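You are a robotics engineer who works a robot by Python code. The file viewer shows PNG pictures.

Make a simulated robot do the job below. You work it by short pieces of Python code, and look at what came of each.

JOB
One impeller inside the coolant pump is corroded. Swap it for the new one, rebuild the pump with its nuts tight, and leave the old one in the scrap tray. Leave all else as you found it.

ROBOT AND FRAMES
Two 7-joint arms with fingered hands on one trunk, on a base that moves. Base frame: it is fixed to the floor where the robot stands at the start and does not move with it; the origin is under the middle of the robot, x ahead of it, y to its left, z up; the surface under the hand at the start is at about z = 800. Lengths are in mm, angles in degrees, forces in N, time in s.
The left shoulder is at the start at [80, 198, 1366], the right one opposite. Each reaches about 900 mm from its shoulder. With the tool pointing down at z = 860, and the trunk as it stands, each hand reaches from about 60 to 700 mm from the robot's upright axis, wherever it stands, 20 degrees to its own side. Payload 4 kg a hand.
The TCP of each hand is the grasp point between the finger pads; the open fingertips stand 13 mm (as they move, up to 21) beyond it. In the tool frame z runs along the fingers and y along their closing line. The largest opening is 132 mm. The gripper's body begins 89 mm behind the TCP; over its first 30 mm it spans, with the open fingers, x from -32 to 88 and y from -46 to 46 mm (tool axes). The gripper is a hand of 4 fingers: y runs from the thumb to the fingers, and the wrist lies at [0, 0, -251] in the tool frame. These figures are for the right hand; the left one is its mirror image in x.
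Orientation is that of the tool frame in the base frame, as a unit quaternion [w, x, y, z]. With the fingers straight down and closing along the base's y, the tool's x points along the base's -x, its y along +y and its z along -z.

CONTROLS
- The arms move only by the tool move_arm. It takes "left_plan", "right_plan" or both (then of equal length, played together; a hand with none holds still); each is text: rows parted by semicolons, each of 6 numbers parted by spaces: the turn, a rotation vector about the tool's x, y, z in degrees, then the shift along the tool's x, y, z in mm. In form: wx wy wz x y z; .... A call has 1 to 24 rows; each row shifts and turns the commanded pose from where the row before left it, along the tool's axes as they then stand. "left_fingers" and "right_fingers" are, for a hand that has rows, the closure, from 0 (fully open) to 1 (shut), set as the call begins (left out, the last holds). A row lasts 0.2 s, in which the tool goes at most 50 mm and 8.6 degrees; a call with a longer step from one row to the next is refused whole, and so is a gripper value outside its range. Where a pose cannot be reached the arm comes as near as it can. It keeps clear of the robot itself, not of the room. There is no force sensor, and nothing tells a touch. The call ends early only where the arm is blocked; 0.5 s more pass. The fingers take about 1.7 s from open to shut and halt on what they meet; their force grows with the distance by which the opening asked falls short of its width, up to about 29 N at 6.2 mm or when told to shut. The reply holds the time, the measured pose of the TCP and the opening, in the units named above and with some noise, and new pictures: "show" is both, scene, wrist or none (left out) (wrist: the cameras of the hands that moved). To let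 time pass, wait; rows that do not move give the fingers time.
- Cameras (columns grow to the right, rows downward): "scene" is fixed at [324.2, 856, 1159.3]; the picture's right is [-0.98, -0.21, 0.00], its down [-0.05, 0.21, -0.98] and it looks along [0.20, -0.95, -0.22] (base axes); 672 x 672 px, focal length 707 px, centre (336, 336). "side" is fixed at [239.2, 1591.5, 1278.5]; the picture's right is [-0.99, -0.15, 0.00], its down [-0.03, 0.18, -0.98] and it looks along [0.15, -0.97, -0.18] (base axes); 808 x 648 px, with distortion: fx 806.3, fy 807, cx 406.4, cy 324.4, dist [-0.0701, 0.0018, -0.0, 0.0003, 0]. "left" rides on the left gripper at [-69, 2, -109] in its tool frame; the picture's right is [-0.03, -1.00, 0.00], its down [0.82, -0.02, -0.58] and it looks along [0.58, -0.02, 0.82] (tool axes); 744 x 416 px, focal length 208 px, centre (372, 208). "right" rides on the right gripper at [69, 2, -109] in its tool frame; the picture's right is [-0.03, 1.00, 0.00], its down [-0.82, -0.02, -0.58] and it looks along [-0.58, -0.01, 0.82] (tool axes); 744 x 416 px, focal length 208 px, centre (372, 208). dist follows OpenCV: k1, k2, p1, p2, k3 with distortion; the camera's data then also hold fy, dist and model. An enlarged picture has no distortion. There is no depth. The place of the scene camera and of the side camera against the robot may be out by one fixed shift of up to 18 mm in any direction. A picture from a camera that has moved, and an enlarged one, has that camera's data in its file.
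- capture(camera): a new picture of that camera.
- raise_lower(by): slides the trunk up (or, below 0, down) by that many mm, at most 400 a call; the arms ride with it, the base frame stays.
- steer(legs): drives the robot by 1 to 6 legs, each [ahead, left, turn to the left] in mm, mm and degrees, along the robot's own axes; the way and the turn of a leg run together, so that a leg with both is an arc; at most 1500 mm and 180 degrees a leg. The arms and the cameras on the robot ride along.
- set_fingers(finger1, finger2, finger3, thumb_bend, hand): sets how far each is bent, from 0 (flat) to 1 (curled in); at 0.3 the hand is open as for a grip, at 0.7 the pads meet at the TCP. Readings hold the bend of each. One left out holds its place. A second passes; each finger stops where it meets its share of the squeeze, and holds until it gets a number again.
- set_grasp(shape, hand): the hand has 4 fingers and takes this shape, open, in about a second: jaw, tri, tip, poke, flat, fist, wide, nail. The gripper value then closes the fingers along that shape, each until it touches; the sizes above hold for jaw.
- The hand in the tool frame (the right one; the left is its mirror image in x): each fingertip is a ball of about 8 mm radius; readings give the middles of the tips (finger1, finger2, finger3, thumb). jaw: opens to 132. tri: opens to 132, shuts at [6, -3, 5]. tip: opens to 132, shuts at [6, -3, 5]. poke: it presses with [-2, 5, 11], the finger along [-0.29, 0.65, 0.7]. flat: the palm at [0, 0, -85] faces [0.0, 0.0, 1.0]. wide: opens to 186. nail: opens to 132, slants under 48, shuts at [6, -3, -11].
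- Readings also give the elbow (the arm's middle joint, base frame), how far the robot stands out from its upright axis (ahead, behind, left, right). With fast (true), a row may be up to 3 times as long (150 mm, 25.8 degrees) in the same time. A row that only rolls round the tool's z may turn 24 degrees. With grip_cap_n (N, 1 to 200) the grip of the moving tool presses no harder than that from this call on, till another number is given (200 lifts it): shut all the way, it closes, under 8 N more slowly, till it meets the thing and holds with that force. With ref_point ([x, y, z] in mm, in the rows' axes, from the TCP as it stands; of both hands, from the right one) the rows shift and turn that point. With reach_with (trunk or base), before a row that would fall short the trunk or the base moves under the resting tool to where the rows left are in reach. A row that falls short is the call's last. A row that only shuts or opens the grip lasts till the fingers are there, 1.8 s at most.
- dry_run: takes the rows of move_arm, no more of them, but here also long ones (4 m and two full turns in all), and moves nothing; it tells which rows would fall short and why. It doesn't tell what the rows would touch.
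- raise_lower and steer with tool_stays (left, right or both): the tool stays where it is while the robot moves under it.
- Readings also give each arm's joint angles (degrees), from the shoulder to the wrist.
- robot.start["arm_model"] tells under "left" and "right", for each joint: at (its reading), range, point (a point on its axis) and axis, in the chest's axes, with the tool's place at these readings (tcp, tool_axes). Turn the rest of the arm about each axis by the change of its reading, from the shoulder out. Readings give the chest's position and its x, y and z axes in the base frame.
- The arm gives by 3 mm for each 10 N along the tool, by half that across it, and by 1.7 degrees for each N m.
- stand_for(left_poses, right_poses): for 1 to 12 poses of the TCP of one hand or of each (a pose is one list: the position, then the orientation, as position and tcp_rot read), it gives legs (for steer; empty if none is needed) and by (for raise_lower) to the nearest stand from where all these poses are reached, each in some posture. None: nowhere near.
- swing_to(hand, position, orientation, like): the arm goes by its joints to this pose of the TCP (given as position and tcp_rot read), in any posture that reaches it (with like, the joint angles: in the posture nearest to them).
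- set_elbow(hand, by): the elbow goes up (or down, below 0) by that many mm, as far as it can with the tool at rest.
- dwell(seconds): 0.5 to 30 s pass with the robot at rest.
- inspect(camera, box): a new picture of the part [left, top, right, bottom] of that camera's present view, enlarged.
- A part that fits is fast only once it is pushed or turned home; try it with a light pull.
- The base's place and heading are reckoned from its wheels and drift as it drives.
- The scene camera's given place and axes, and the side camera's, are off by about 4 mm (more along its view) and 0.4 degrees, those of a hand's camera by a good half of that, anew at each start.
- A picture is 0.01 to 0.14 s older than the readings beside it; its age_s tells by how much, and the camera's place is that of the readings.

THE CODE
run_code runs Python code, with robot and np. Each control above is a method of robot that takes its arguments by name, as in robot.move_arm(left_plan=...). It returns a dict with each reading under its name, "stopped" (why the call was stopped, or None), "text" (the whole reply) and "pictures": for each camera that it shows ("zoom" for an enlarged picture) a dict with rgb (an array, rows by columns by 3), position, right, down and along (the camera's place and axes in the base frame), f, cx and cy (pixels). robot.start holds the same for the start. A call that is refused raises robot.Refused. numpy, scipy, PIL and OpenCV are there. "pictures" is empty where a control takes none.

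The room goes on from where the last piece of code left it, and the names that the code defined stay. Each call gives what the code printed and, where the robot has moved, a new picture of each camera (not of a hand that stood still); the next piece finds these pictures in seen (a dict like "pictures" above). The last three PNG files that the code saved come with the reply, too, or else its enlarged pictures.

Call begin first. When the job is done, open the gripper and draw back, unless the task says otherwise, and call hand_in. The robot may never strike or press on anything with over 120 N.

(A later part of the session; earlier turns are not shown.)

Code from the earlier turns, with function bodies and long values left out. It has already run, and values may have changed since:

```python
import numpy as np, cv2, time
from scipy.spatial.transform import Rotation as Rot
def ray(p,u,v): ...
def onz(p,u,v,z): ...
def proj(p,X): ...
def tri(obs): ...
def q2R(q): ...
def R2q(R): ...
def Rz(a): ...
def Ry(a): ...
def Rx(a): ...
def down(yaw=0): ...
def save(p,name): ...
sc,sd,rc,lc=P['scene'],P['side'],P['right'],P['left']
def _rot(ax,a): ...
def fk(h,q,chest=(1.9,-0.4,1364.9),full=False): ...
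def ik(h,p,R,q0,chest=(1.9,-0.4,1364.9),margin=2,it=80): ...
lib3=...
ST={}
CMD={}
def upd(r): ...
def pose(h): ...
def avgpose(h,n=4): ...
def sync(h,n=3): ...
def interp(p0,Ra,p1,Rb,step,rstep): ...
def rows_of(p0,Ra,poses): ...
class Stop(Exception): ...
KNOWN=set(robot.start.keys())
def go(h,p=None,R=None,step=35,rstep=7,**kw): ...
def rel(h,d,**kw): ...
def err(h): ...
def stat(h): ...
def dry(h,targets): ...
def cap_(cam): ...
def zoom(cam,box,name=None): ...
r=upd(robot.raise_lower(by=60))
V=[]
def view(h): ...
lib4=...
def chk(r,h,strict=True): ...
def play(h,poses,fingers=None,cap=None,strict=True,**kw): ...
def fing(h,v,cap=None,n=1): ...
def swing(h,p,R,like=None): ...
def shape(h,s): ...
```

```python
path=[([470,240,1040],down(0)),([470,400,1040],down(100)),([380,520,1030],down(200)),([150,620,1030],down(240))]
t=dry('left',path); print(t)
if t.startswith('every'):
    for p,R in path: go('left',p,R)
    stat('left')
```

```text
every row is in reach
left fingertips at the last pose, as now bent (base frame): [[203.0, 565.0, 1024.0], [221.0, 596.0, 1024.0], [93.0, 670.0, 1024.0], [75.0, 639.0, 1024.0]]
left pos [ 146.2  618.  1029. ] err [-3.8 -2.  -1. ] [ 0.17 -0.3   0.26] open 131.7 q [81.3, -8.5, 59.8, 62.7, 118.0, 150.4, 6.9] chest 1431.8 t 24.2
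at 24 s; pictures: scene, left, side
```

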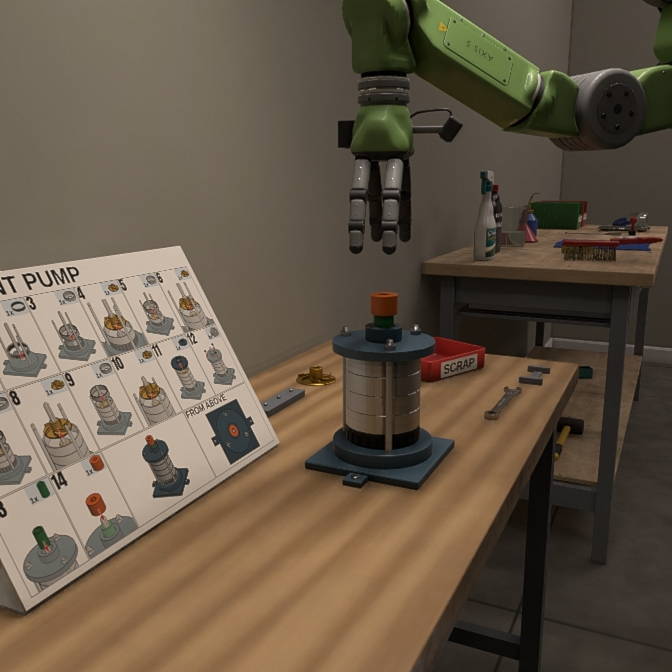

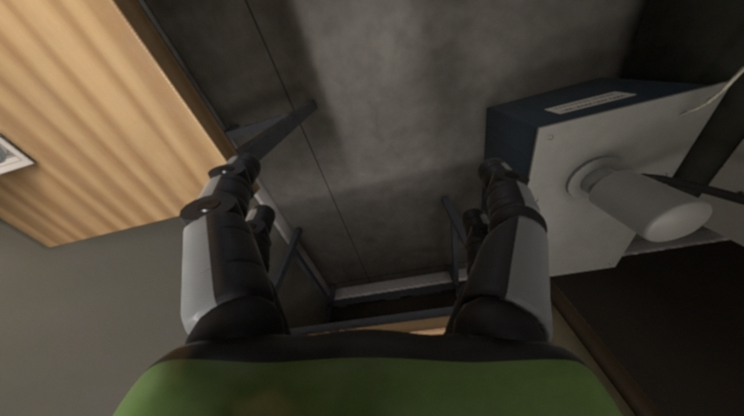

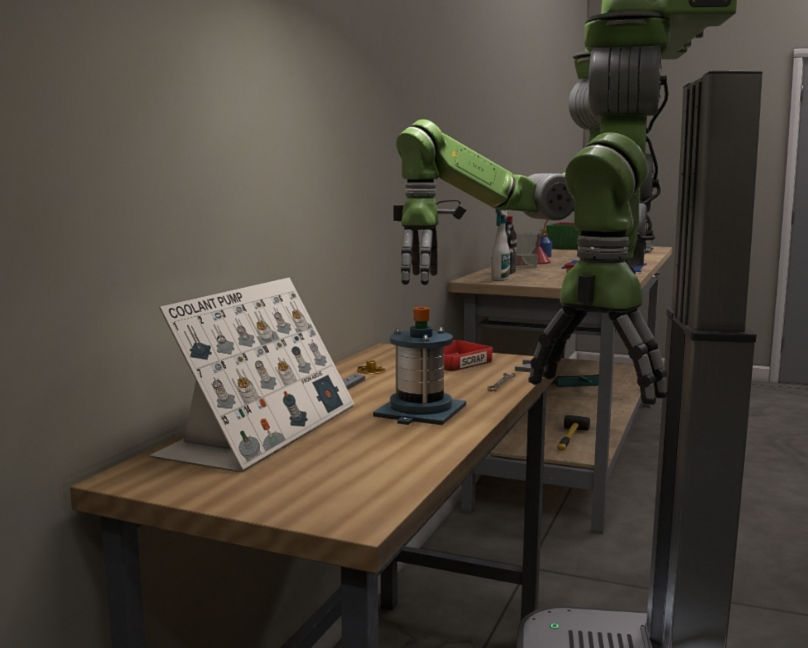

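```python
upd(robot.dwell(seconds=0.5)); stat('right'); stat('left')
for i in range(3):
    go('right'); stat('right')
for i in range(3):
    rel('right',[0,-30,0]); stat('right')
    rel('right',[0,30,0]); stat('right')
upd(robot.dwell(seconds=1)); stat('right')
for i in range(2):
    go('right',R=down(90)); stat('right')
    go('right',R=down(0)); stat('right')
```

```text
right pos [ 442.3   21.4 1087.7] err [-0.7  1.4  2.7] [-0.11  0.11  0.  ] open 131.8 q [-31.0, -12.3, 79.4, 49.2, 111.7, 157.6, 52.6] chest 1431.8 t 24.7
left pos [ 146.5  618.4 1031. ] err [-3.5 -1.6  1. ] [ 0.31 -0.08  0.26] open 131.7 q [81.3, -8.7, 60.4, 62.5, 117.6, 150.8, 6.5] chest 1431.8 t 24.7
right pos [ 444.7   21.1 1087.1] err [1.7 1.1 2.1] [0.   0.11 0.  ] open 131.8 q [-30.9, -12.4, 79.1, 49.5, 111.8, 157.4, 52.7] chest 1431.8 t 25.9
right pos [ 445.2   21.1 1086.6] err [2.2 1.1 1.6] [0.   0.11 0.  ] open 131.8 q [-30.9, -12.3, 78.9, 49.6, 111.9, 157.3, 52.8] chest 1431.8 t 26.2
right pos [ 445.1   21.  1086.6] err [2.1 1.  1.6] [0.   0.11 0.  ] open 131.8 q [-30.9, -12.3, 78.9, 49.6, 111.9, 157.3, 52.8] chest 1431.8 t 26.5
right pos [ 443.5   -9.5 1086.3] err [0.5 0.5 1.3] [0.   0.11 0.  ] open 131.8 q [-27.2, -17.0, 82.2, 51.0, 111.7, 157.5, 48.9] chest 1432.7 t 27.9
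right pos [ 440.7   21.2 1084.3] err [-2.3  1.2 -0.7] [-0.11  0.11  0.  ] open 131.8 q [-31.0, -12.7, 78.8, 50.2, 111.3, 157.9, 52.4] chest 1432.8 t 28.7
right pos [ 443.5  -12.1 1086.2] err [ 0.5 -2.1  1.2] [0.   0.11 0.  ] open 131.8 q [-27.1, -17.3, 82.2, 51.6, 111.3, 158.1, 48.2] chest 1432.6 t 29.5
right pos [ 442.6   18.  1085.9] err [-0.4 -2.   0.9] [-0.11  0.11  0.  ] open 131.8 q [-30.8, -12.9, 78.7, 50.7, 110.9, 158.4, 51.7] chest 1432.8 t 30.4
right pos [ 442.8  -11.1 1085. ] err [-0.2 -1.1  0. ] [0.   0.11 0.  ] open 131.8 q [-27.0, -17.1, 81.5, 52.1, 111.0, 158.4, 47.9] chest 1432.6 t 31.1
right pos [ 444.3   18.5 1085.3] err [ 1.3 -1.5  0.3] [-0.11  0.11  0.  ] open 131.8 q [-30.5, -13.0, 80.1, 48.7, 112.8, 156.2, 53.4] chest 1433.0 t 31.9
right pos [ 443.6   18.2 1087.6] err [ 0.6 -1.8  2.6] [0.   0.11 0.  ] open 131.8 q [-30.6, -13.0, 80.5, 48.4, 112.6, 156.6, 53.1] chest 1432.5 t 32.9
right pos [ 442.2   18.9 1087. ] err [-0.8 -1.1  2. ] [-0.16  0.16 -0.16] open 131.8 q [-30.9, -16.5, 91.6, 36.7, 121.2, 146.2, -27.8] chest 1427.6 t 36.6
right pos [ 442.4   19.2 1086.5] err [-0.6 -0.8  1.5] [-0.11  0.11  0.  ] open 131.8 q [-30.9, -13.4, 80.4, 48.8, 113.0, 155.9, 54.0] chest 1433.3 t 40.3
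right pos [ 442.3   20.5 1088.2] err [-0.7  0.5  3.2] [-0.24  0.24 -0.16] open 131.8 q [-30.9, -16.0, 93.1, 34.8, 121.0, 146.5, -27.9] chest 1424.2 t 43.3
right pos [ 441.6   20.3 1085.7] err [-1.4  0.3  0.7] [ 0.11  0.11 -0.  ] open 131.8 q [-30.9, -13.2, 80.4, 49.0, 112.3, 157.1, 53.0] chest 1430.3 t 46.4
at 46 s; pictures: scene, side
```

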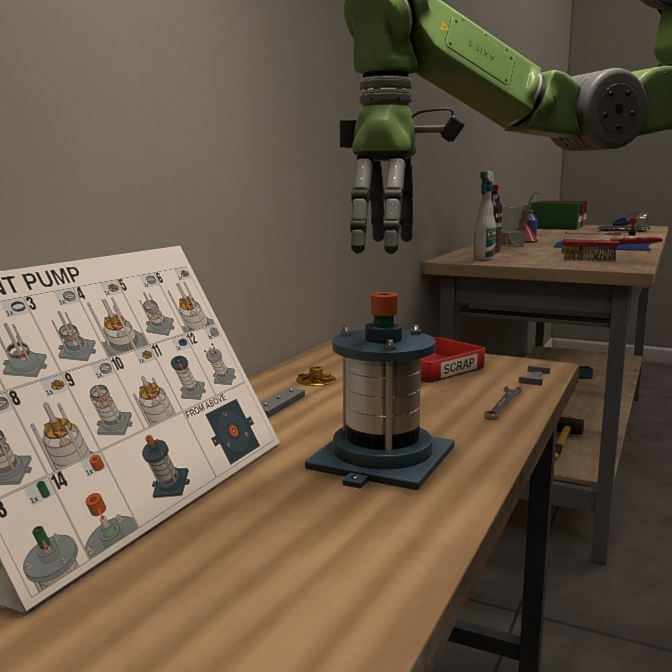

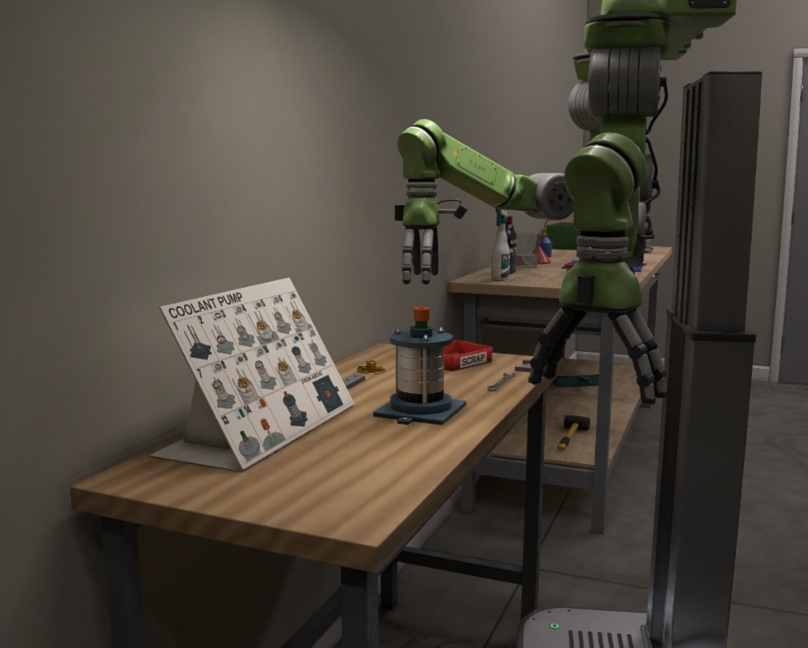

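```python
def hold(h,n=5,**kw): return play(h,[CMD[h]]*n,**kw)
for i in range(3):
    hold('right',5); stat('right')
print()
for d in ([1,0,0],[1,0,0],[-1,0,0],[-1,0,0],[0,1,0],[0,1,0],[0,-1,0],[0,-1,0],[0,0,-1],[0,0,-1],[0,0,1],[0,0,1]):
    rel('right',d); print(d,end=' '); stat('right')
print()
for d in ([0,0,-20],[0,0,20],[0,-20,0],[0,20,0]):
    rel('right',d,step=2); print(d,end=' '); stat('right')
    hold('right',4); print(d,end=' '); stat('right')
```

```text
right pos [ 442.1   20.2 1086. ] err [-0.9  0.2  1. ] [-0.   -0.    0.23] open 131.8 q [-30.8, -13.1, 80.5, 48.8, 112.2, 157.1, 52.8] chest 1430.3 t 47.6
right pos [ 442.1   20.2 1086. ] err [-0.9  0.2  1. ] [-0.   -0.    0.23] open 131.8 q [-30.8, -13.1, 80.5, 48.8, 112.2, 157.1, 52.8] chest 1430.3 t 48.7
right pos [ 442.1   20.2 1086. ] err [-0.9  0.2  1. ] [-0.   -0.    0.23] open 131.8 q [-30.8, -13.1, 80.5, 48.8, 112.2, 157.1, 52.8] chest 1430.3 t 49.8

[1, 0, 0] right pos [ 441.2   20.3 1088.4] err [-2.8  0.3  3.4] [-0.   -0.    0.23] open 131.8 q [-30.8, -13.0, 80.5, 48.7, 112.2, 157.1, 52.7] chest 1430.3 t 50.3
[1, 0, 0] right pos [ 443.6   20.7 1087. ] err [-1.4  0.7  2. ] [-0.   -0.    0.23] open 131.8 q [-30.7, -13.2, 81.8, 46.5, 114.9, 154.0, 55.3] chest 1432.5 t 51.0
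[-1, 0, 0] right pos [ 442.5   18.6 1085.4] err [-1.5 -1.4  0.4] [-0.   -0.    0.23] open 131.8 q [-30.7, -13.8, 82.0, 46.9, 114.9, 154.1, 55.3] chest 1432.4 t 51.4
[-1, 0, 0] right pos [ 442.    18.9 1086.9] err [-1.  -1.1  1.9] [-0.   -0.    0.23] open 131.8 q [-30.7, -14.0, 82.3, 46.9, 114.8, 154.2, 55.2] chest 1432.4 t 52.3
[0, 1, 0] right pos [ 442.5   20.6 1084.7] err [-0.5 -0.4 -0.3] [-0.   -0.    0.23] open 131.8 q [-30.8, -13.8, 82.0, 46.9, 114.9, 154.1, 55.4] chest 1432.4 t 52.7
[0, 1, 0] right pos [ 442.2   21.9 1085. ] err [-0.8 -0.1  0. ] [-0.   -0.    0.23] open 131.8 q [-31.0, -13.9, 81.8, 47.2, 114.9, 154.0, 55.6] chest 1432.4 t 53.4
[0, -1, 0] right pos [ 442.6   21.8 1085.3] err [-0.4  0.8  0.3] [-0.   -0.    0.23] open 131.8 q [-30.9, -13.8, 81.9, 47.1, 114.9, 154.1, 55.5] chest 1432.4 t 53.7
[0, -1, 0] right pos [ 441.5   19.8 1084.7] err [-1.5 -0.2 -0.3] [-0.   -0.    0.23] open 131.8 q [-30.7, -14.0, 81.9, 47.2, 115.0, 154.0, 55.3] chest 1432.4 t 54.3
[0, 0, -1] right pos [ 441.1   19.6 1084.2] err [-1.9 -0.4  0.2] [-0.   -0.    0.23] open 131.8 q [-30.7, -14.2, 81.9, 47.4, 115.0, 154.0, 55.4] chest 1432.4 t 54.8
[0, 0, -1] right pos [ 441.1   20.1 1084.6] err [-1.9  0.1  1.6] [-0.   -0.    0.23] open 131.8 q [-30.7, -14.1, 81.7, 47.5, 115.1, 153.9, 55.5] chest 1432.4 t 55.3
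[0, 0, 1] right pos [ 441.7   19.  1083.7] err [-1.3 -1.  -0.3] [-0.   -0.    0.23] open 131.8 q [-30.8, -13.9, 81.6, 47.3, 115.0, 153.9, 55.5] chest 1432.4 t 55.8
[0, 0, 1] right pos [ 442.7   19.2 1085.3] err [-0.3 -0.8  0.3] [-0.   -0.    0.23] open 131.8 q [-30.7, -13.8, 81.9, 47.1, 114.9, 154.1, 55.3] chest 1432.4 t 56.3

[0, 0, -20] right pos [ 442.8   18.8 1064.9] err [-0.2 -1.2 -0.1] [-0.   -0.    0.23] open 131.8 q [-30.6, -14.4, 78.8, 48.6, 119.3, 148.9, 59.6] chest 1432.4 t 58.6
[0, 0, -20] right pos [ 442.8   18.8 1065.1] err [-0.2 -1.2  0.1] [-0.   -0.    0.23] open 131.8 q [-30.6, -14.4, 78.8, 48.7, 119.3, 148.9, 59.6] chest 1432.4 t 59.5
[0, 0, 20] right pos [ 444.2   18.5 1085.4] err [ 1.2 -1.5  0.4] [-0.   -0.    0.23] open 131.8 q [-30.7, -14.2, 83.1, 45.5, 116.5, 152.2, 56.8] chest 1432.4 t 61.7
[0, 0, 20] right pos [ 444.3   18.5 1085.5] err [ 1.3 -1.5  0.5] [-0.   -0.    0.23] open 131.8 q [-30.7, -14.2, 83.1, 45.5, 116.5, 152.2, 56.9] chest 1432.4 t 62.6
[0, -20, 0] right pos [ 442.9   -0.3 1086.3] err [-0.1 -0.3  1.3] [-0.   -0.    0.23] open 131.8 q [-28.3, -17.7, 85.6, 46.7, 116.2, 152.6, 54.1] chest 1432.4 t 65.0
[0, -20, 0] right pos [ 442.7   -0.3 1086.1] err [-0.3 -0.3  1.1] [-0.   -0.    0.23] open 131.8 q [-28.3, -17.7, 85.6, 46.7, 116.1, 152.6, 54.1] chest 1432.4 t 65.9
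[0, 20, 0] right pos [ 443.4   19.9 1085.4] err [ 0.4 -0.1  0.4] [-0.   -0.    0.23] open 131.8 q [-30.7, -14.4, 83.2, 45.9, 116.0, 152.8, 56.4] chest 1432.4 t 68.4
[0, 20, 0] right pos [ 443.4   19.7 1085.5] err [ 0.4 -0.3  0.5] [-0.   -0.    0.23] open 131.8 q [-30.7, -14.4, 83.2, 45.9, 116.0, 152.8, 56.4] chest 1432.4 t 69.2
at 69 s; pictures: scene, side
```

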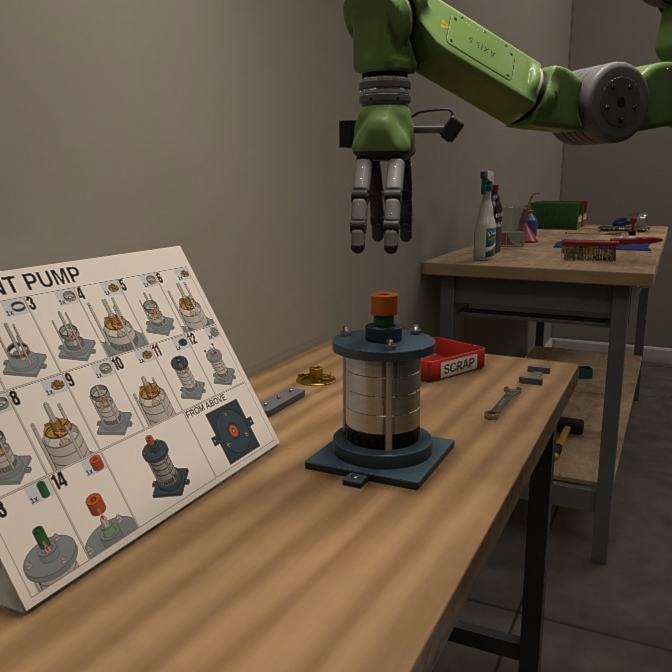

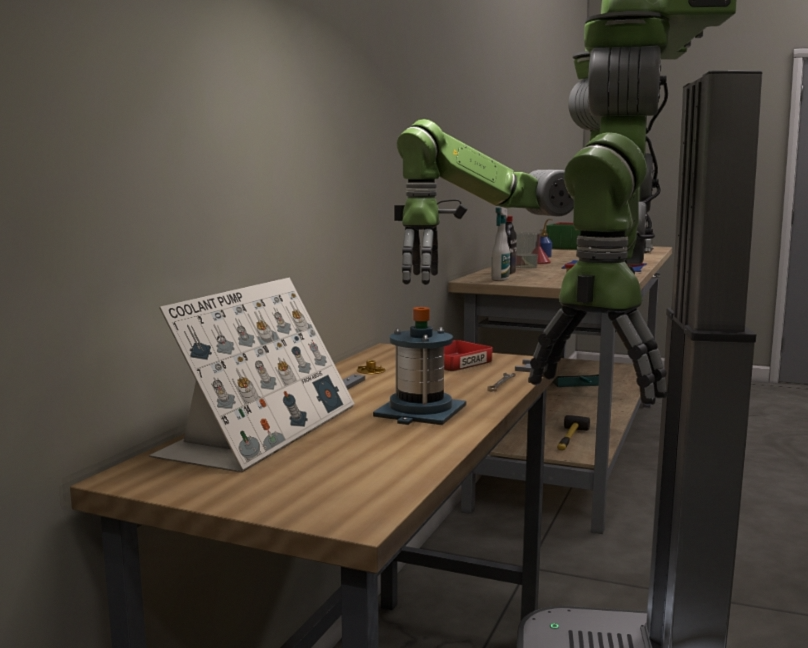

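```python
def gray(p): return cv2.cvtColor(p['rgb'],cv2.COLOR_RGB2GRAY).astype(np.float32)
def shift(a,b,roi,m=40):
    l,t,r_,bt=roi; A=gray(a)[t:bt,l:r_]; B=gray(b)[max(t-m,0):bt+m,max(l-m,0):r_+m]
    res=cv2.matchTemplate(B,A,cv2.TM_CCOEFF_NORMED); _,mx,_,(x,y)=cv2.minMaxLoc(res)
    def sub(a,b,c): return 0.5*(a-c)/(a-2*b+c)
    dx=sub(res[y,x-1],res[y,x],res[y,x+1]) if 0<x<res.shape[1]-1 else 0
    dy=sub(res[y-1,x],res[y,x],res[y+1,x]) if 0<y<res.shape[0]-1 else 0
    return np.array([x+dx-(l-max(l-m,0)),y+dy-(t-max(t-m,0))])
bs=[325,160,437,272]; br=[304,110,428,180]
s0=zoom('scene',bs,'z1'); h0=zoom('right',br,'z2'); p0=pose('right')[0]; c0=CMD['right'][0].copy()
print(s0['f'],h0['f'],h0['rgb'].shape)
for d in ([1,0,0],[1,0,0],[-1,0,0],[-1,0,0],[0,1,0],[0,1,0],[0,-1,0],[0,-1,0],[0,0,-1],[0,0,-1],[0,0,1],[0,0,1],[0.3,0,0],[0.3,0,0],[-0.6,0,0]):
    rel('right',d)
    s=zoom('scene',bs); h=zoom('right',br)
    print(CMD['right'][0]-c0,'read',pose('right')[0]-p0,'scene mm',shift(s0,s,(130,300,440,580))*780/s0['f'],'hand mm',shift(h0,h,(260,120,480,340))*190/h0['f'])
```

```text
4242.4 1237.3 (416, 744, 3)
[1. 0. 0.] read [ 0.5 -0.2 -0.7] scene mm [-1.17  0.46] hand mm [-0.19 -1.13]
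[2. 0. 0.] read [ 0.8 -0.3 -0.4] scene mm [-1.48  0.38] hand mm [-0.17 -1.48]
[1. 0. 0.] read [ 0.7 -1.2  0.5] scene mm [-1.44  0.05] hand mm [ 0.16 -1.31]
[0. 0. 0.] read [-0.5 -0.4  0.1] scene mm [-0.22 -0.16] hand mm [-0.04 -0.34]
[0. 1. 0.] read [-0.5  0.6  1.8] scene mm [ 0.22 -0.13] hand mm [-1.08  0.1 ]
[0. 2. 0.] read [-2.5  1.8  1. ] scene mm [0.58 0.22] hand mm [-1.82  0.98]
[0. 1. 0.] read [-0.2  0.2  0.2] scene mm [0.27 0.7 ] hand mm [-1.01  0.62]
[0. 0. 0.] read [-0.6 -0.5  0.6] scene mm [-0.07  0.36] hand mm [ 0.17 -0.14]
[ 0.  0. -1.] read [ 0.  -0.1 -2. ] scene mm [-0.49  2.01] hand mm [-0.76  0.27]
[ 0.  0. -2.] read [ 0.  -0.2 -2. ] scene mm [-0.56  1.93] hand mm [-0.76  0.18]
[ 0.  0. -1.] read [-0.1 -0.2 -2. ] scene mm [-0.5   1.99] hand mm [-0.71  0.27]
[0. 0. 0.] read [-1.7 -0.2 -0.9] scene mm [0.03 0.64] hand mm [-0.35  0.38]
[0.3 0.  0. ] read [-1.7 -0.1 -1. ] scene mm [0.13 0.62] hand mm [-0.41  0.41]
[0.6 0.  0. ] read [-1.5 -0.1 -0.8] scene mm [0.06 0.59] hand mm [-0.43  0.26]
[0. 0. 0.] read [-1.2 -0.2 -0.6] scene mm [-0.29  0.21] hand mm [-0.34 -0.17]
at 76 s; pictures: scene, side, z1.png, z2.png
```

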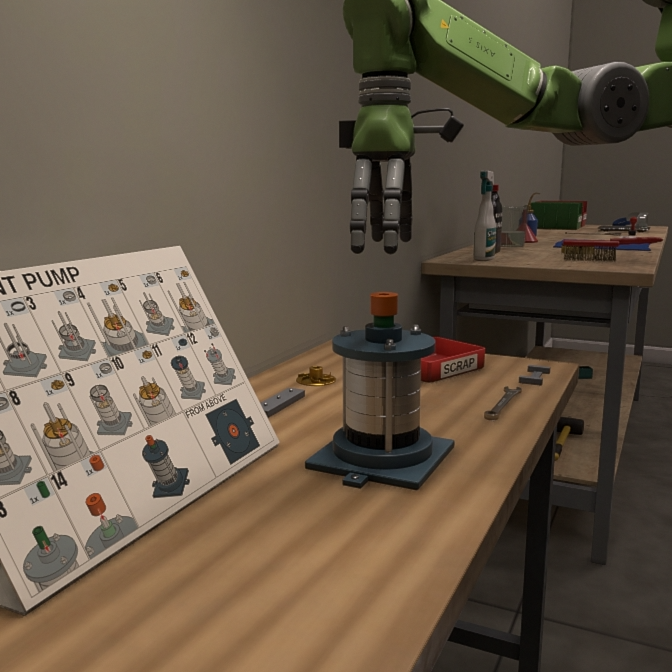

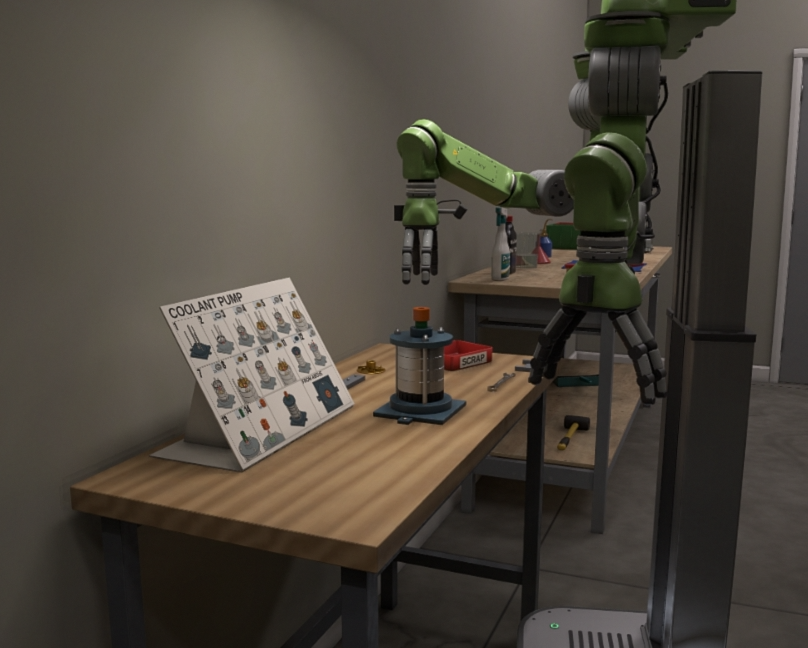

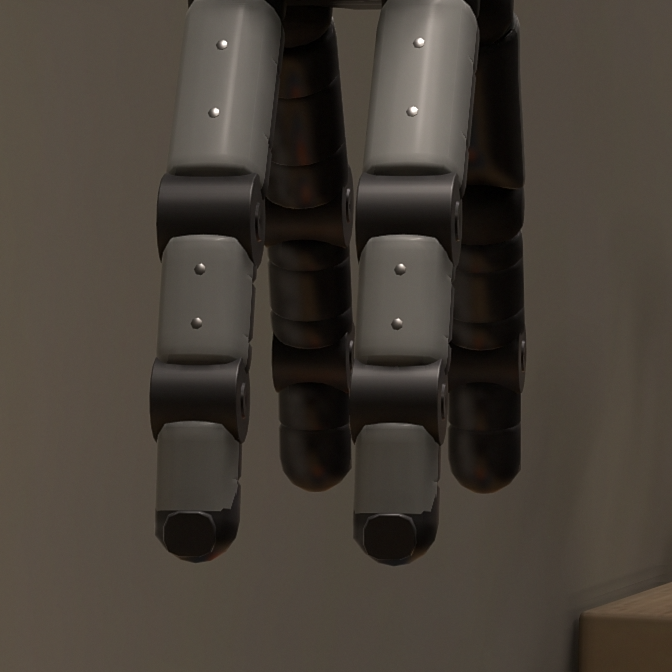

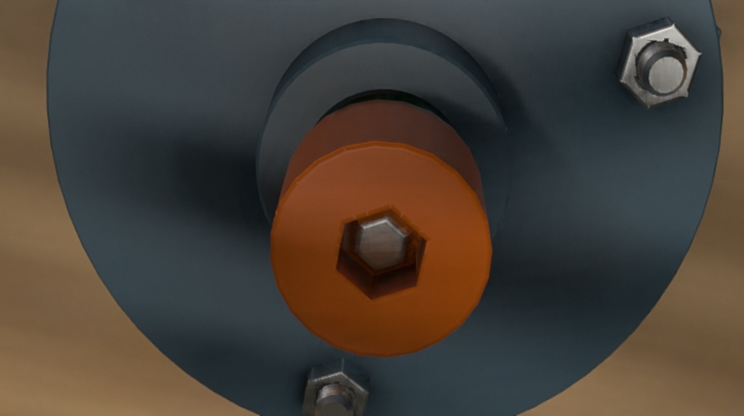

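```python
go('right',[443,20,1085],down(101.9))
bs=[310,140,460,290]
ims=[];ims2=[]
SH={}
for s in ('jaw','tip','nail','tri'):
    shape('right',s)
    for v in (0.55,0.8,1.0):
        fing('right',v,n=1); upd(robot.dwell(seconds=0.5))
        print(s,v,ST['right_opening'],ST['right_bend'],ST['right_fingertips'])
        z=zoom('scene',bs); SH[s,v]=z
    fing('right',0)
def grid(ims,nc,name,sz=None):
    ims=[i['rgb'] if isinstance(i,dict) else i for i in ims]
    if sz: ims=[cv2.resize(i,sz,interpolation=cv2.INTER_AREA) for i in ims]
    while len(ims)%nc: ims.append(np.zeros_like(ims[0]))
    g=np.vstack([np.hstack(ims[i:i+nc]) for i in range(0,len(ims),nc)]); save(g,name)
def bright(p,g=0.6):
    a=p['rgb'] if isinstance(p,dict) else p
    return (255*(a/255.)**g).astype(np.uint8)
grid([bright(SH[s,v]) for s in('jaw','tip') for v in (0.55,0.8,1.0)],3,'z1',(448,448))
grid([bright(SH[s,v]) for s in('nail','tri') for v in (0.55,0.8,1.0)],3,'z2',(448,448))
```

```text
jaw 0.55 58.2 [0.52, 0.52, 0.52, 0.53] [[18.4, 37.1, 5.2], [-19.3, 37.5, 5.2], [-17.9, -36.5, 5.1], [18.5, -36.8, 6.4]]
jaw 0.8 26.2 [0.62, 0.62, 0.62, 0.62] [[18.0, 21.1, 5.3], [-18.0, 21.2, 5.3], [-17.6, -21.3, 5.0], [17.6, -21.5, 6.2]]
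jaw 1.0 0.1 [0.71, 0.72, 0.72, 0.7] [[18.0, 7.0, 5.4], [-17.9, 4.9, 4.1], [-17.5, -4.8, 4.4], [17.8, -2.1, 4.0]]
tip 0.55 59.3 [0.52, 0.52, 0.52, 0.52] [[17.5, 37.4, 6.0], [-18.5, 38.2, 5.2], [-18.3, -37.8, 4.4], [18.3, -38.3, 5.3]]
tip 0.8 26.6 [0.62, 0.62, 0.62, 0.62] [[18.1, 21.0, 5.9], [-18.8, 20.9, 5.0], [-17.9, -21.5, 4.7], [18.1, -21.4, 5.0]]
tip 1.0 0.1 [0.71, 0.71, 0.71, 0.7] [[18.6, 7.6, 4.5], [-17.8, 5.3, 5.6], [-17.6, -5.0, 5.0], [17.9, -2.6, 4.9]]
nail 0.55 58.4 [0.54, 0.53, 0.53, 0.4] [[18.3, 36.9, -3.5], [-18.3, 38.7, -2.8], [-17.8, -37.5, -2.8], [17.7, -37.6, -3.3]]
nail 0.8 26.0 [0.67, 0.67, 0.67, 0.52] [[18.5, 20.8, -10.3], [-17.7, 20.5, -10.4], [-17.9, -21.2, -11.0], [17.8, -20.6, -12.0]]
nail 1.0 0.0 [0.77, 0.76, 0.76, 0.86] [[17.4, 4.4, -11.0], [-18.1, 5.2, -10.8], [-17.8, -4.4, -10.3], [18.4, -5.5, -11.7]]
tri 0.55 58.9 [0.52, 0.52, 0.52, 0.52] [[17.2, 36.9, 5.0], [-17.2, 38.7, 5.1], [-17.8, -38.1, 4.7], [17.6, -37.3, 4.7]]
tri 0.8 25.8 [0.62, 0.62, 0.62, 0.62] [[17.8, 20.7, 4.4], [-18.1, 21.5, 5.0], [-18.0, -20.8, 4.9], [18.0, -21.3, 4.9]]
tri 1.0 0.0 [0.71, 0.72, 0.72, 0.7] [[18.0, 6.4, 4.8], [-17.8, 4.2, 4.5], [-17.8, -5.1, 4.5], [18.6, -3.4, 4.3]]
at 114 s; pictures: scene, right, side, z1.png, z2.png
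```

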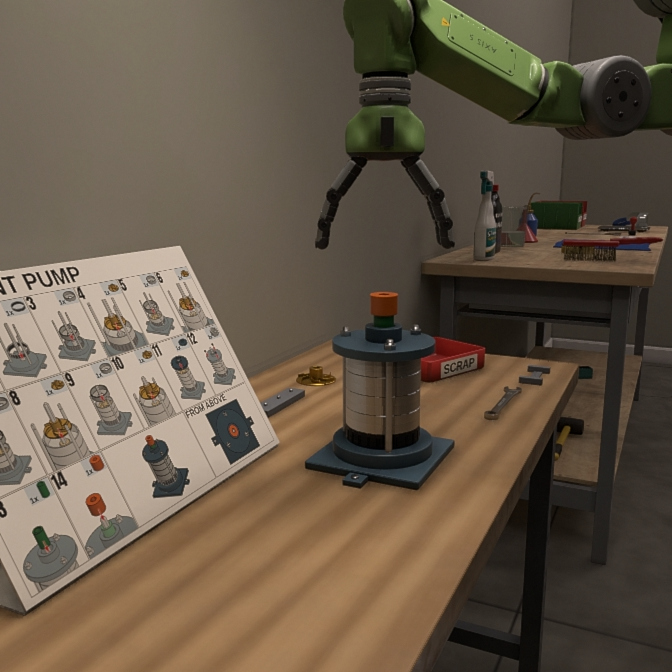

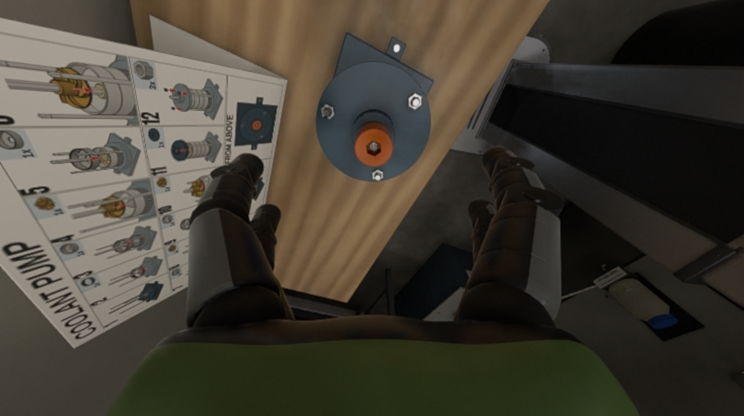

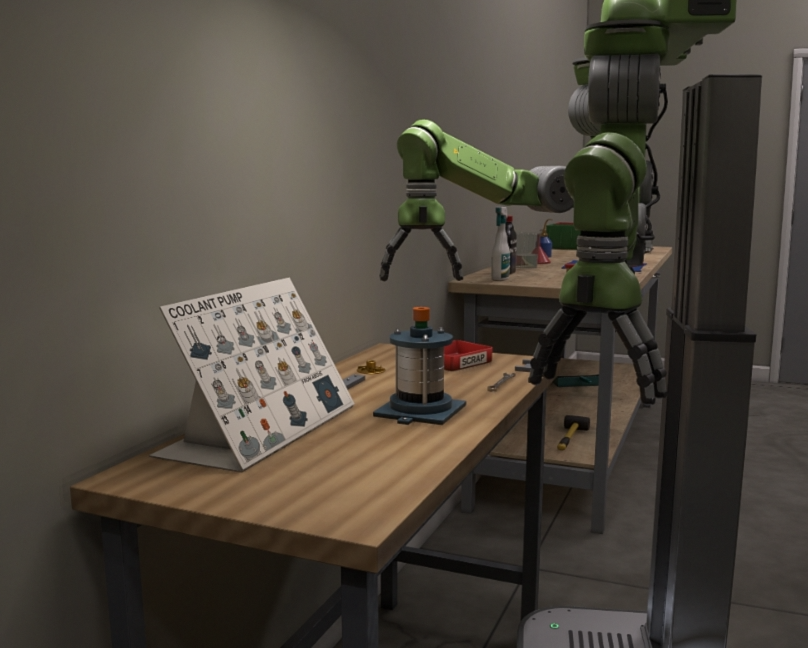

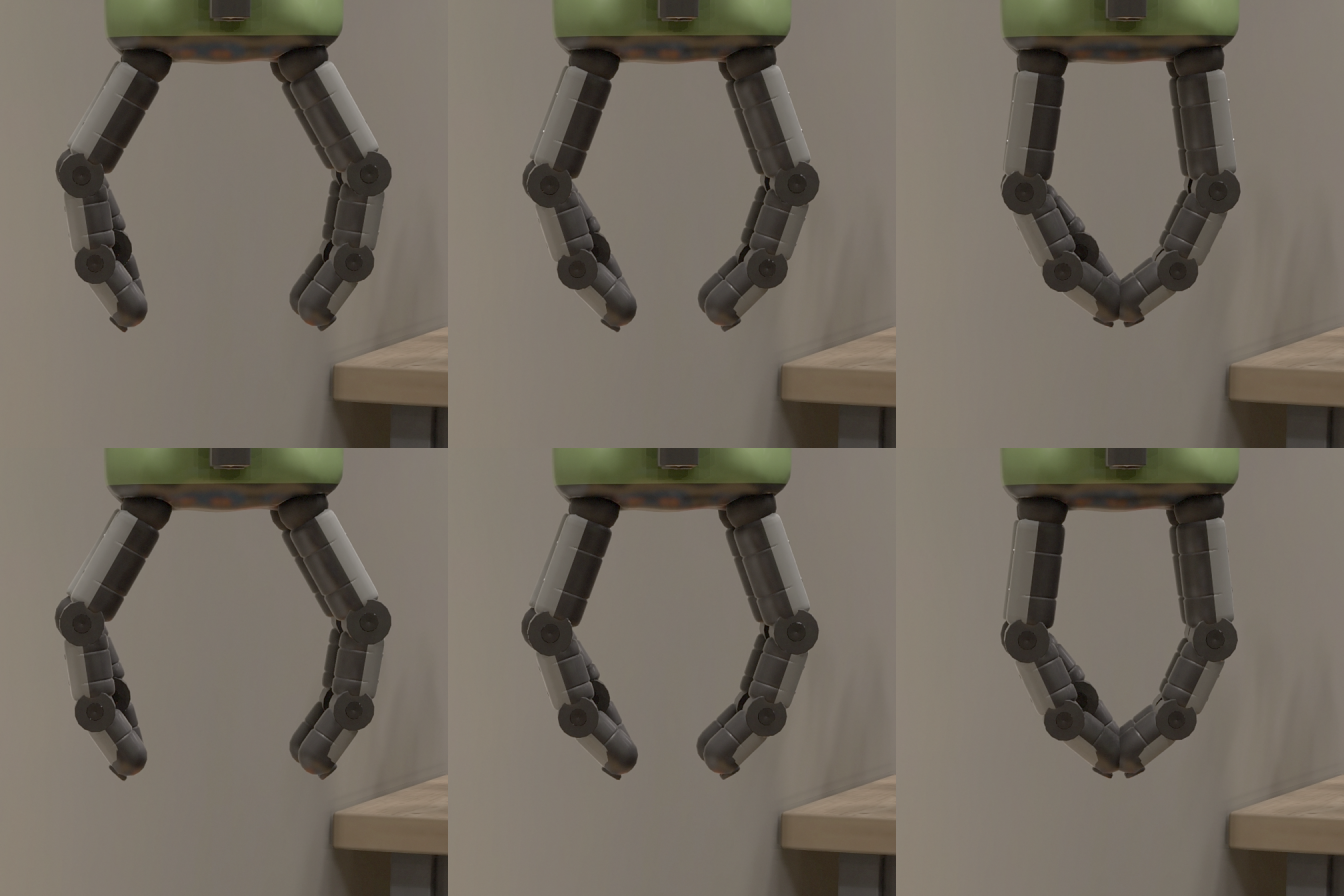

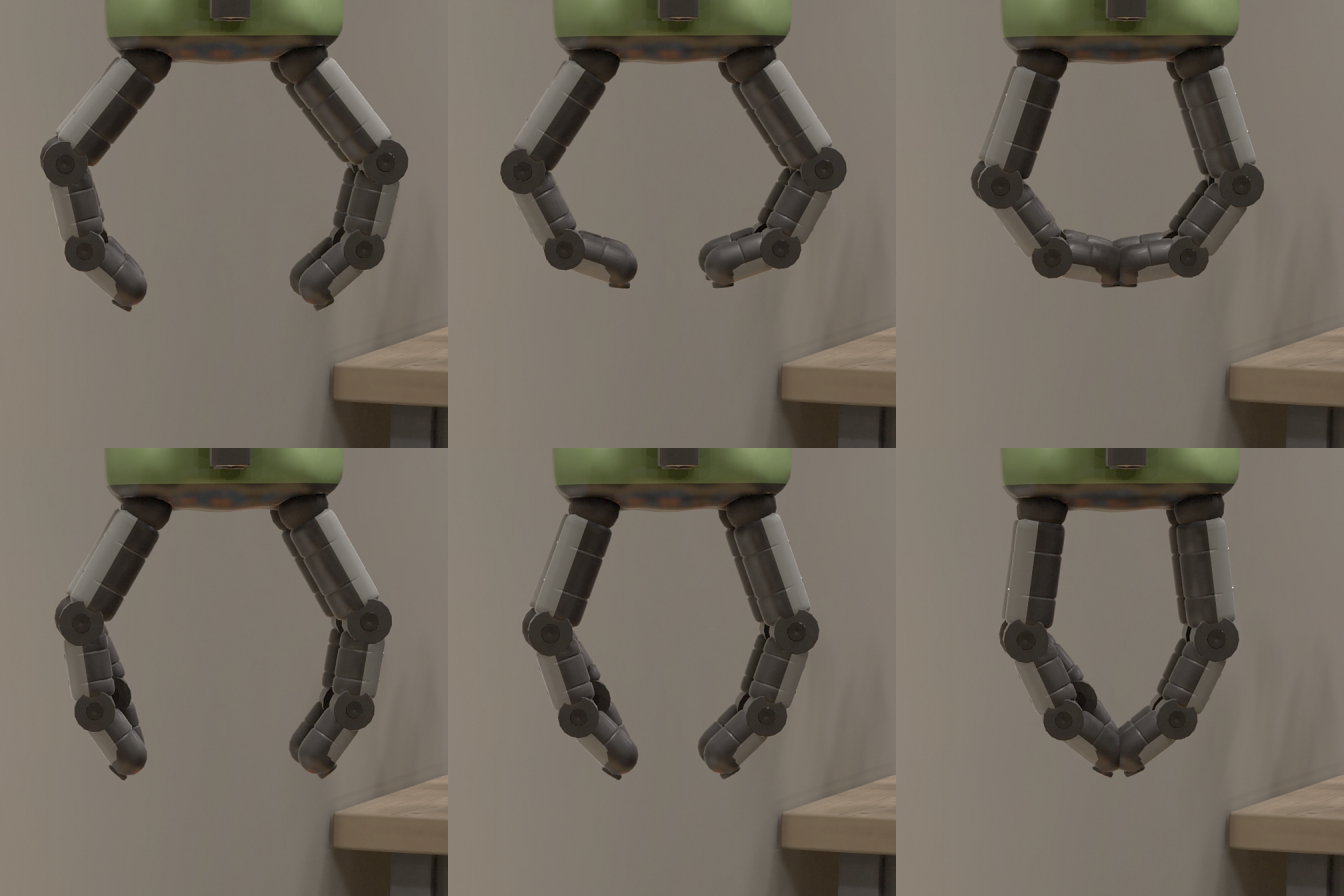

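```python
shape('right','jaw')
CAMT={'right':None,'left':None}
def camtool(h):
    p=cap_(h); tp,tR=pose(h)
    Rc=np.array([p['right'],p['down'],p['along']]).T
    return tR.T@(p['position']-tp), tR.T@Rc
print(camtool('right')); print(camtool('left'))
def zat(cam,X,w,name=None):
    p=LASTCAM(cam); u,v=proj(p,X)
    W,H={'right':(744,416),'left':(744,416),'scene':(672,672),'side':(808,648)}[cam]
    hh=w*H/W
    l=np.clip(u-w/2,0,W-w); t=np.clip(v-hh/2,0,H-hh)
    z=zoom(cam,[l,t,l+w,t+hh],name)
    if cam in CMD: z['tcp']=pose(cam); z['cmd']=(CMD[cam][0].copy(),CMD[cam][1].copy())
    z['cam']=cam
    return z
def LASTCAM(cam):
    if cam in('scene','side'): return robot.start['pictures'][cam]
    tp,tR=pose(cam); t,Rc=CAMT[cam]; R=tR@Rc
    return dict(position=tp+tR@t,right=R[:,0],down=R[:,1],along=R[:,2],f=208.2,cx=372.,cy=208.)
for h in CAMT: CAMT[h]=camtool(h)
PC=np.array([443,22,965.])
CV=[]
t0=time.time()
for p,yaw in [([443,20,1085],100),([443,20,1085],150),([443,20,1085],200),([443,20,1085],50),([443,20,1085],0),([443,20,1085],-50),([443,20,1085],-100),
              ([443,-40,1060],-90),([443,-40,1060],-45),([400,20,1060],0),([443,70,1060],90),([480,20,1060],0),([443,20,1050],0)]:
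    go('right',p,down(yaw),rstep=8.4); hold('right',2); stat('right')
    CV.append(zat('right',PC,290))
print(time.time()-t0)
grid(CV[:6],2,'z1'); grid(CV[6:12],2,'z2')
```

```text
(array([  68.76,    1.22, -110.21]), array([[-0.02, -0.82, -0.58],
       [ 1.  , -0.02, -0.01],
       [-0.  , -0.58,  0.82]]))
(array([ -70.11,    2.04, -110.42]), array([[-0.02,  0.82,  0.58],
       [-1.  , -0.02, -0.02],
       [-0.  , -0.58,  0.82]]))
right pos [ 441.8   19.  1084.4] err [-1.2 -1.  -0.6] [-0.05 -0.41  0.07] open 130.4 q [-30.9, -16.2, 90.5, 39.3, 118.7, 149.2, -40.3] chest 1420.3 t 116.3
right pos [ 442.2   19.3 1084.5] err [-0.8 -0.7 -0.5] [-0.22  0.06 -0.02] open 130.4 q [-30.9, -15.4, 92.1, 37.1, 117.3, 150.9, -91.8] chest 1413.5 t 118.5
right pos [ 442.2   20.1 1084.9] err [-0.8  0.1 -0.1] [-0.11 -0.02 -0.42] open 130.4 q [-30.9, -15.9, 96.4, 32.6, 119.0, 149.0, -139.7] chest 1404.3 t 120.9
right pos [ 442.2   20.3 1084.7] err [-0.8  0.3 -0.3] [-0.1  -0.05 -0.1 ] open 130.4 q [-30.9, -12.6, 84.7, 46.3, 104.6, 165.0, -4.5] chest 1404.3 t 125.3
right pos [ 441.4   19.6 1084.4] err [-1.6 -0.4 -0.6] [-0.11 -0.11  0.  ] open 130.4 q [-30.8, -12.5, 84.9, 46.1, 104.6, 165.0, 45.6] chest 1404.3 t 127.5
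right pos [ 441.3   20.3 1083.9] err [-1.7  0.3 -1.1] [-0.1   0.05 -0.16] open 130.4 q [-30.9, -12.4, 84.8, 45.9, 104.7, 165.0, 95.7] chest 1404.3 t 129.7
right pos [ 441.4   18.5 1084.4] err [-1.6 -1.5 -0.6] [-0.1  -0.24  0.02] open 130.4 q [-30.9, -13.0, 85.1, 46.5, 104.7, 164.8, 145.7] chest 1404.3 t 131.7
right pos [ 443.4  -42.2 1061.1] err [ 0.4 -2.2  1.1] [ 0.   -0.16  0.16] open 130.4 q [-23.1, -21.8, 85.4, 53.5, 110.1, 159.2, 133.1] chest 1404.5 t 133.7
right pos [ 441.6  -41.2 1062.1] err [-1.4 -1.2  2.1] [-0.21  0.09 -0.28] open 130.4 q [-23.3, -24.4, 92.6, 45.8, 117.0, 151.3, 95.6] chest 1404.5 t 135.8
right pos [ 399.7   20.3 1060.7] err [-0.3  0.3  0.7] [-0.    0.11 -0.23] open 130.4 q [-34.0, -28.1, 96.3, 44.7, 119.5, 148.6, 63.6] chest 1404.5 t 137.9
right pos [ 440.7   68.3 1059.8] err [-2.3 -1.7 -0.2] [-0.41 -0.24  0.  ] open 130.4 q [-36.5, -9.3, 94.7, 21.1, 129.2, 135.1, -14.1] chest 1404.5 t 141.0
right pos [ 479.2   20.5 1061. ] err [-0.8  0.5  1. ] [-0.11 -0.34  0.23] open 130.4 q [-28.5, -5.4, 80.0, 38.2, 120.1, 147.4, 58.6] chest 1405.9 t 144.2
right pos [ 441.    18.6 1051.4] err [-2.  -1.4  1.4] [-0.11 -0.34  0.23] open 130.4 q [-31.0, -15.8, 84.1, 44.9, 119.1, 148.7, 60.0] chest 1405.9 t 145.9
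45.650041341781616
at 146 s; pictures: scene, right, side, z1.png, z2.png
```

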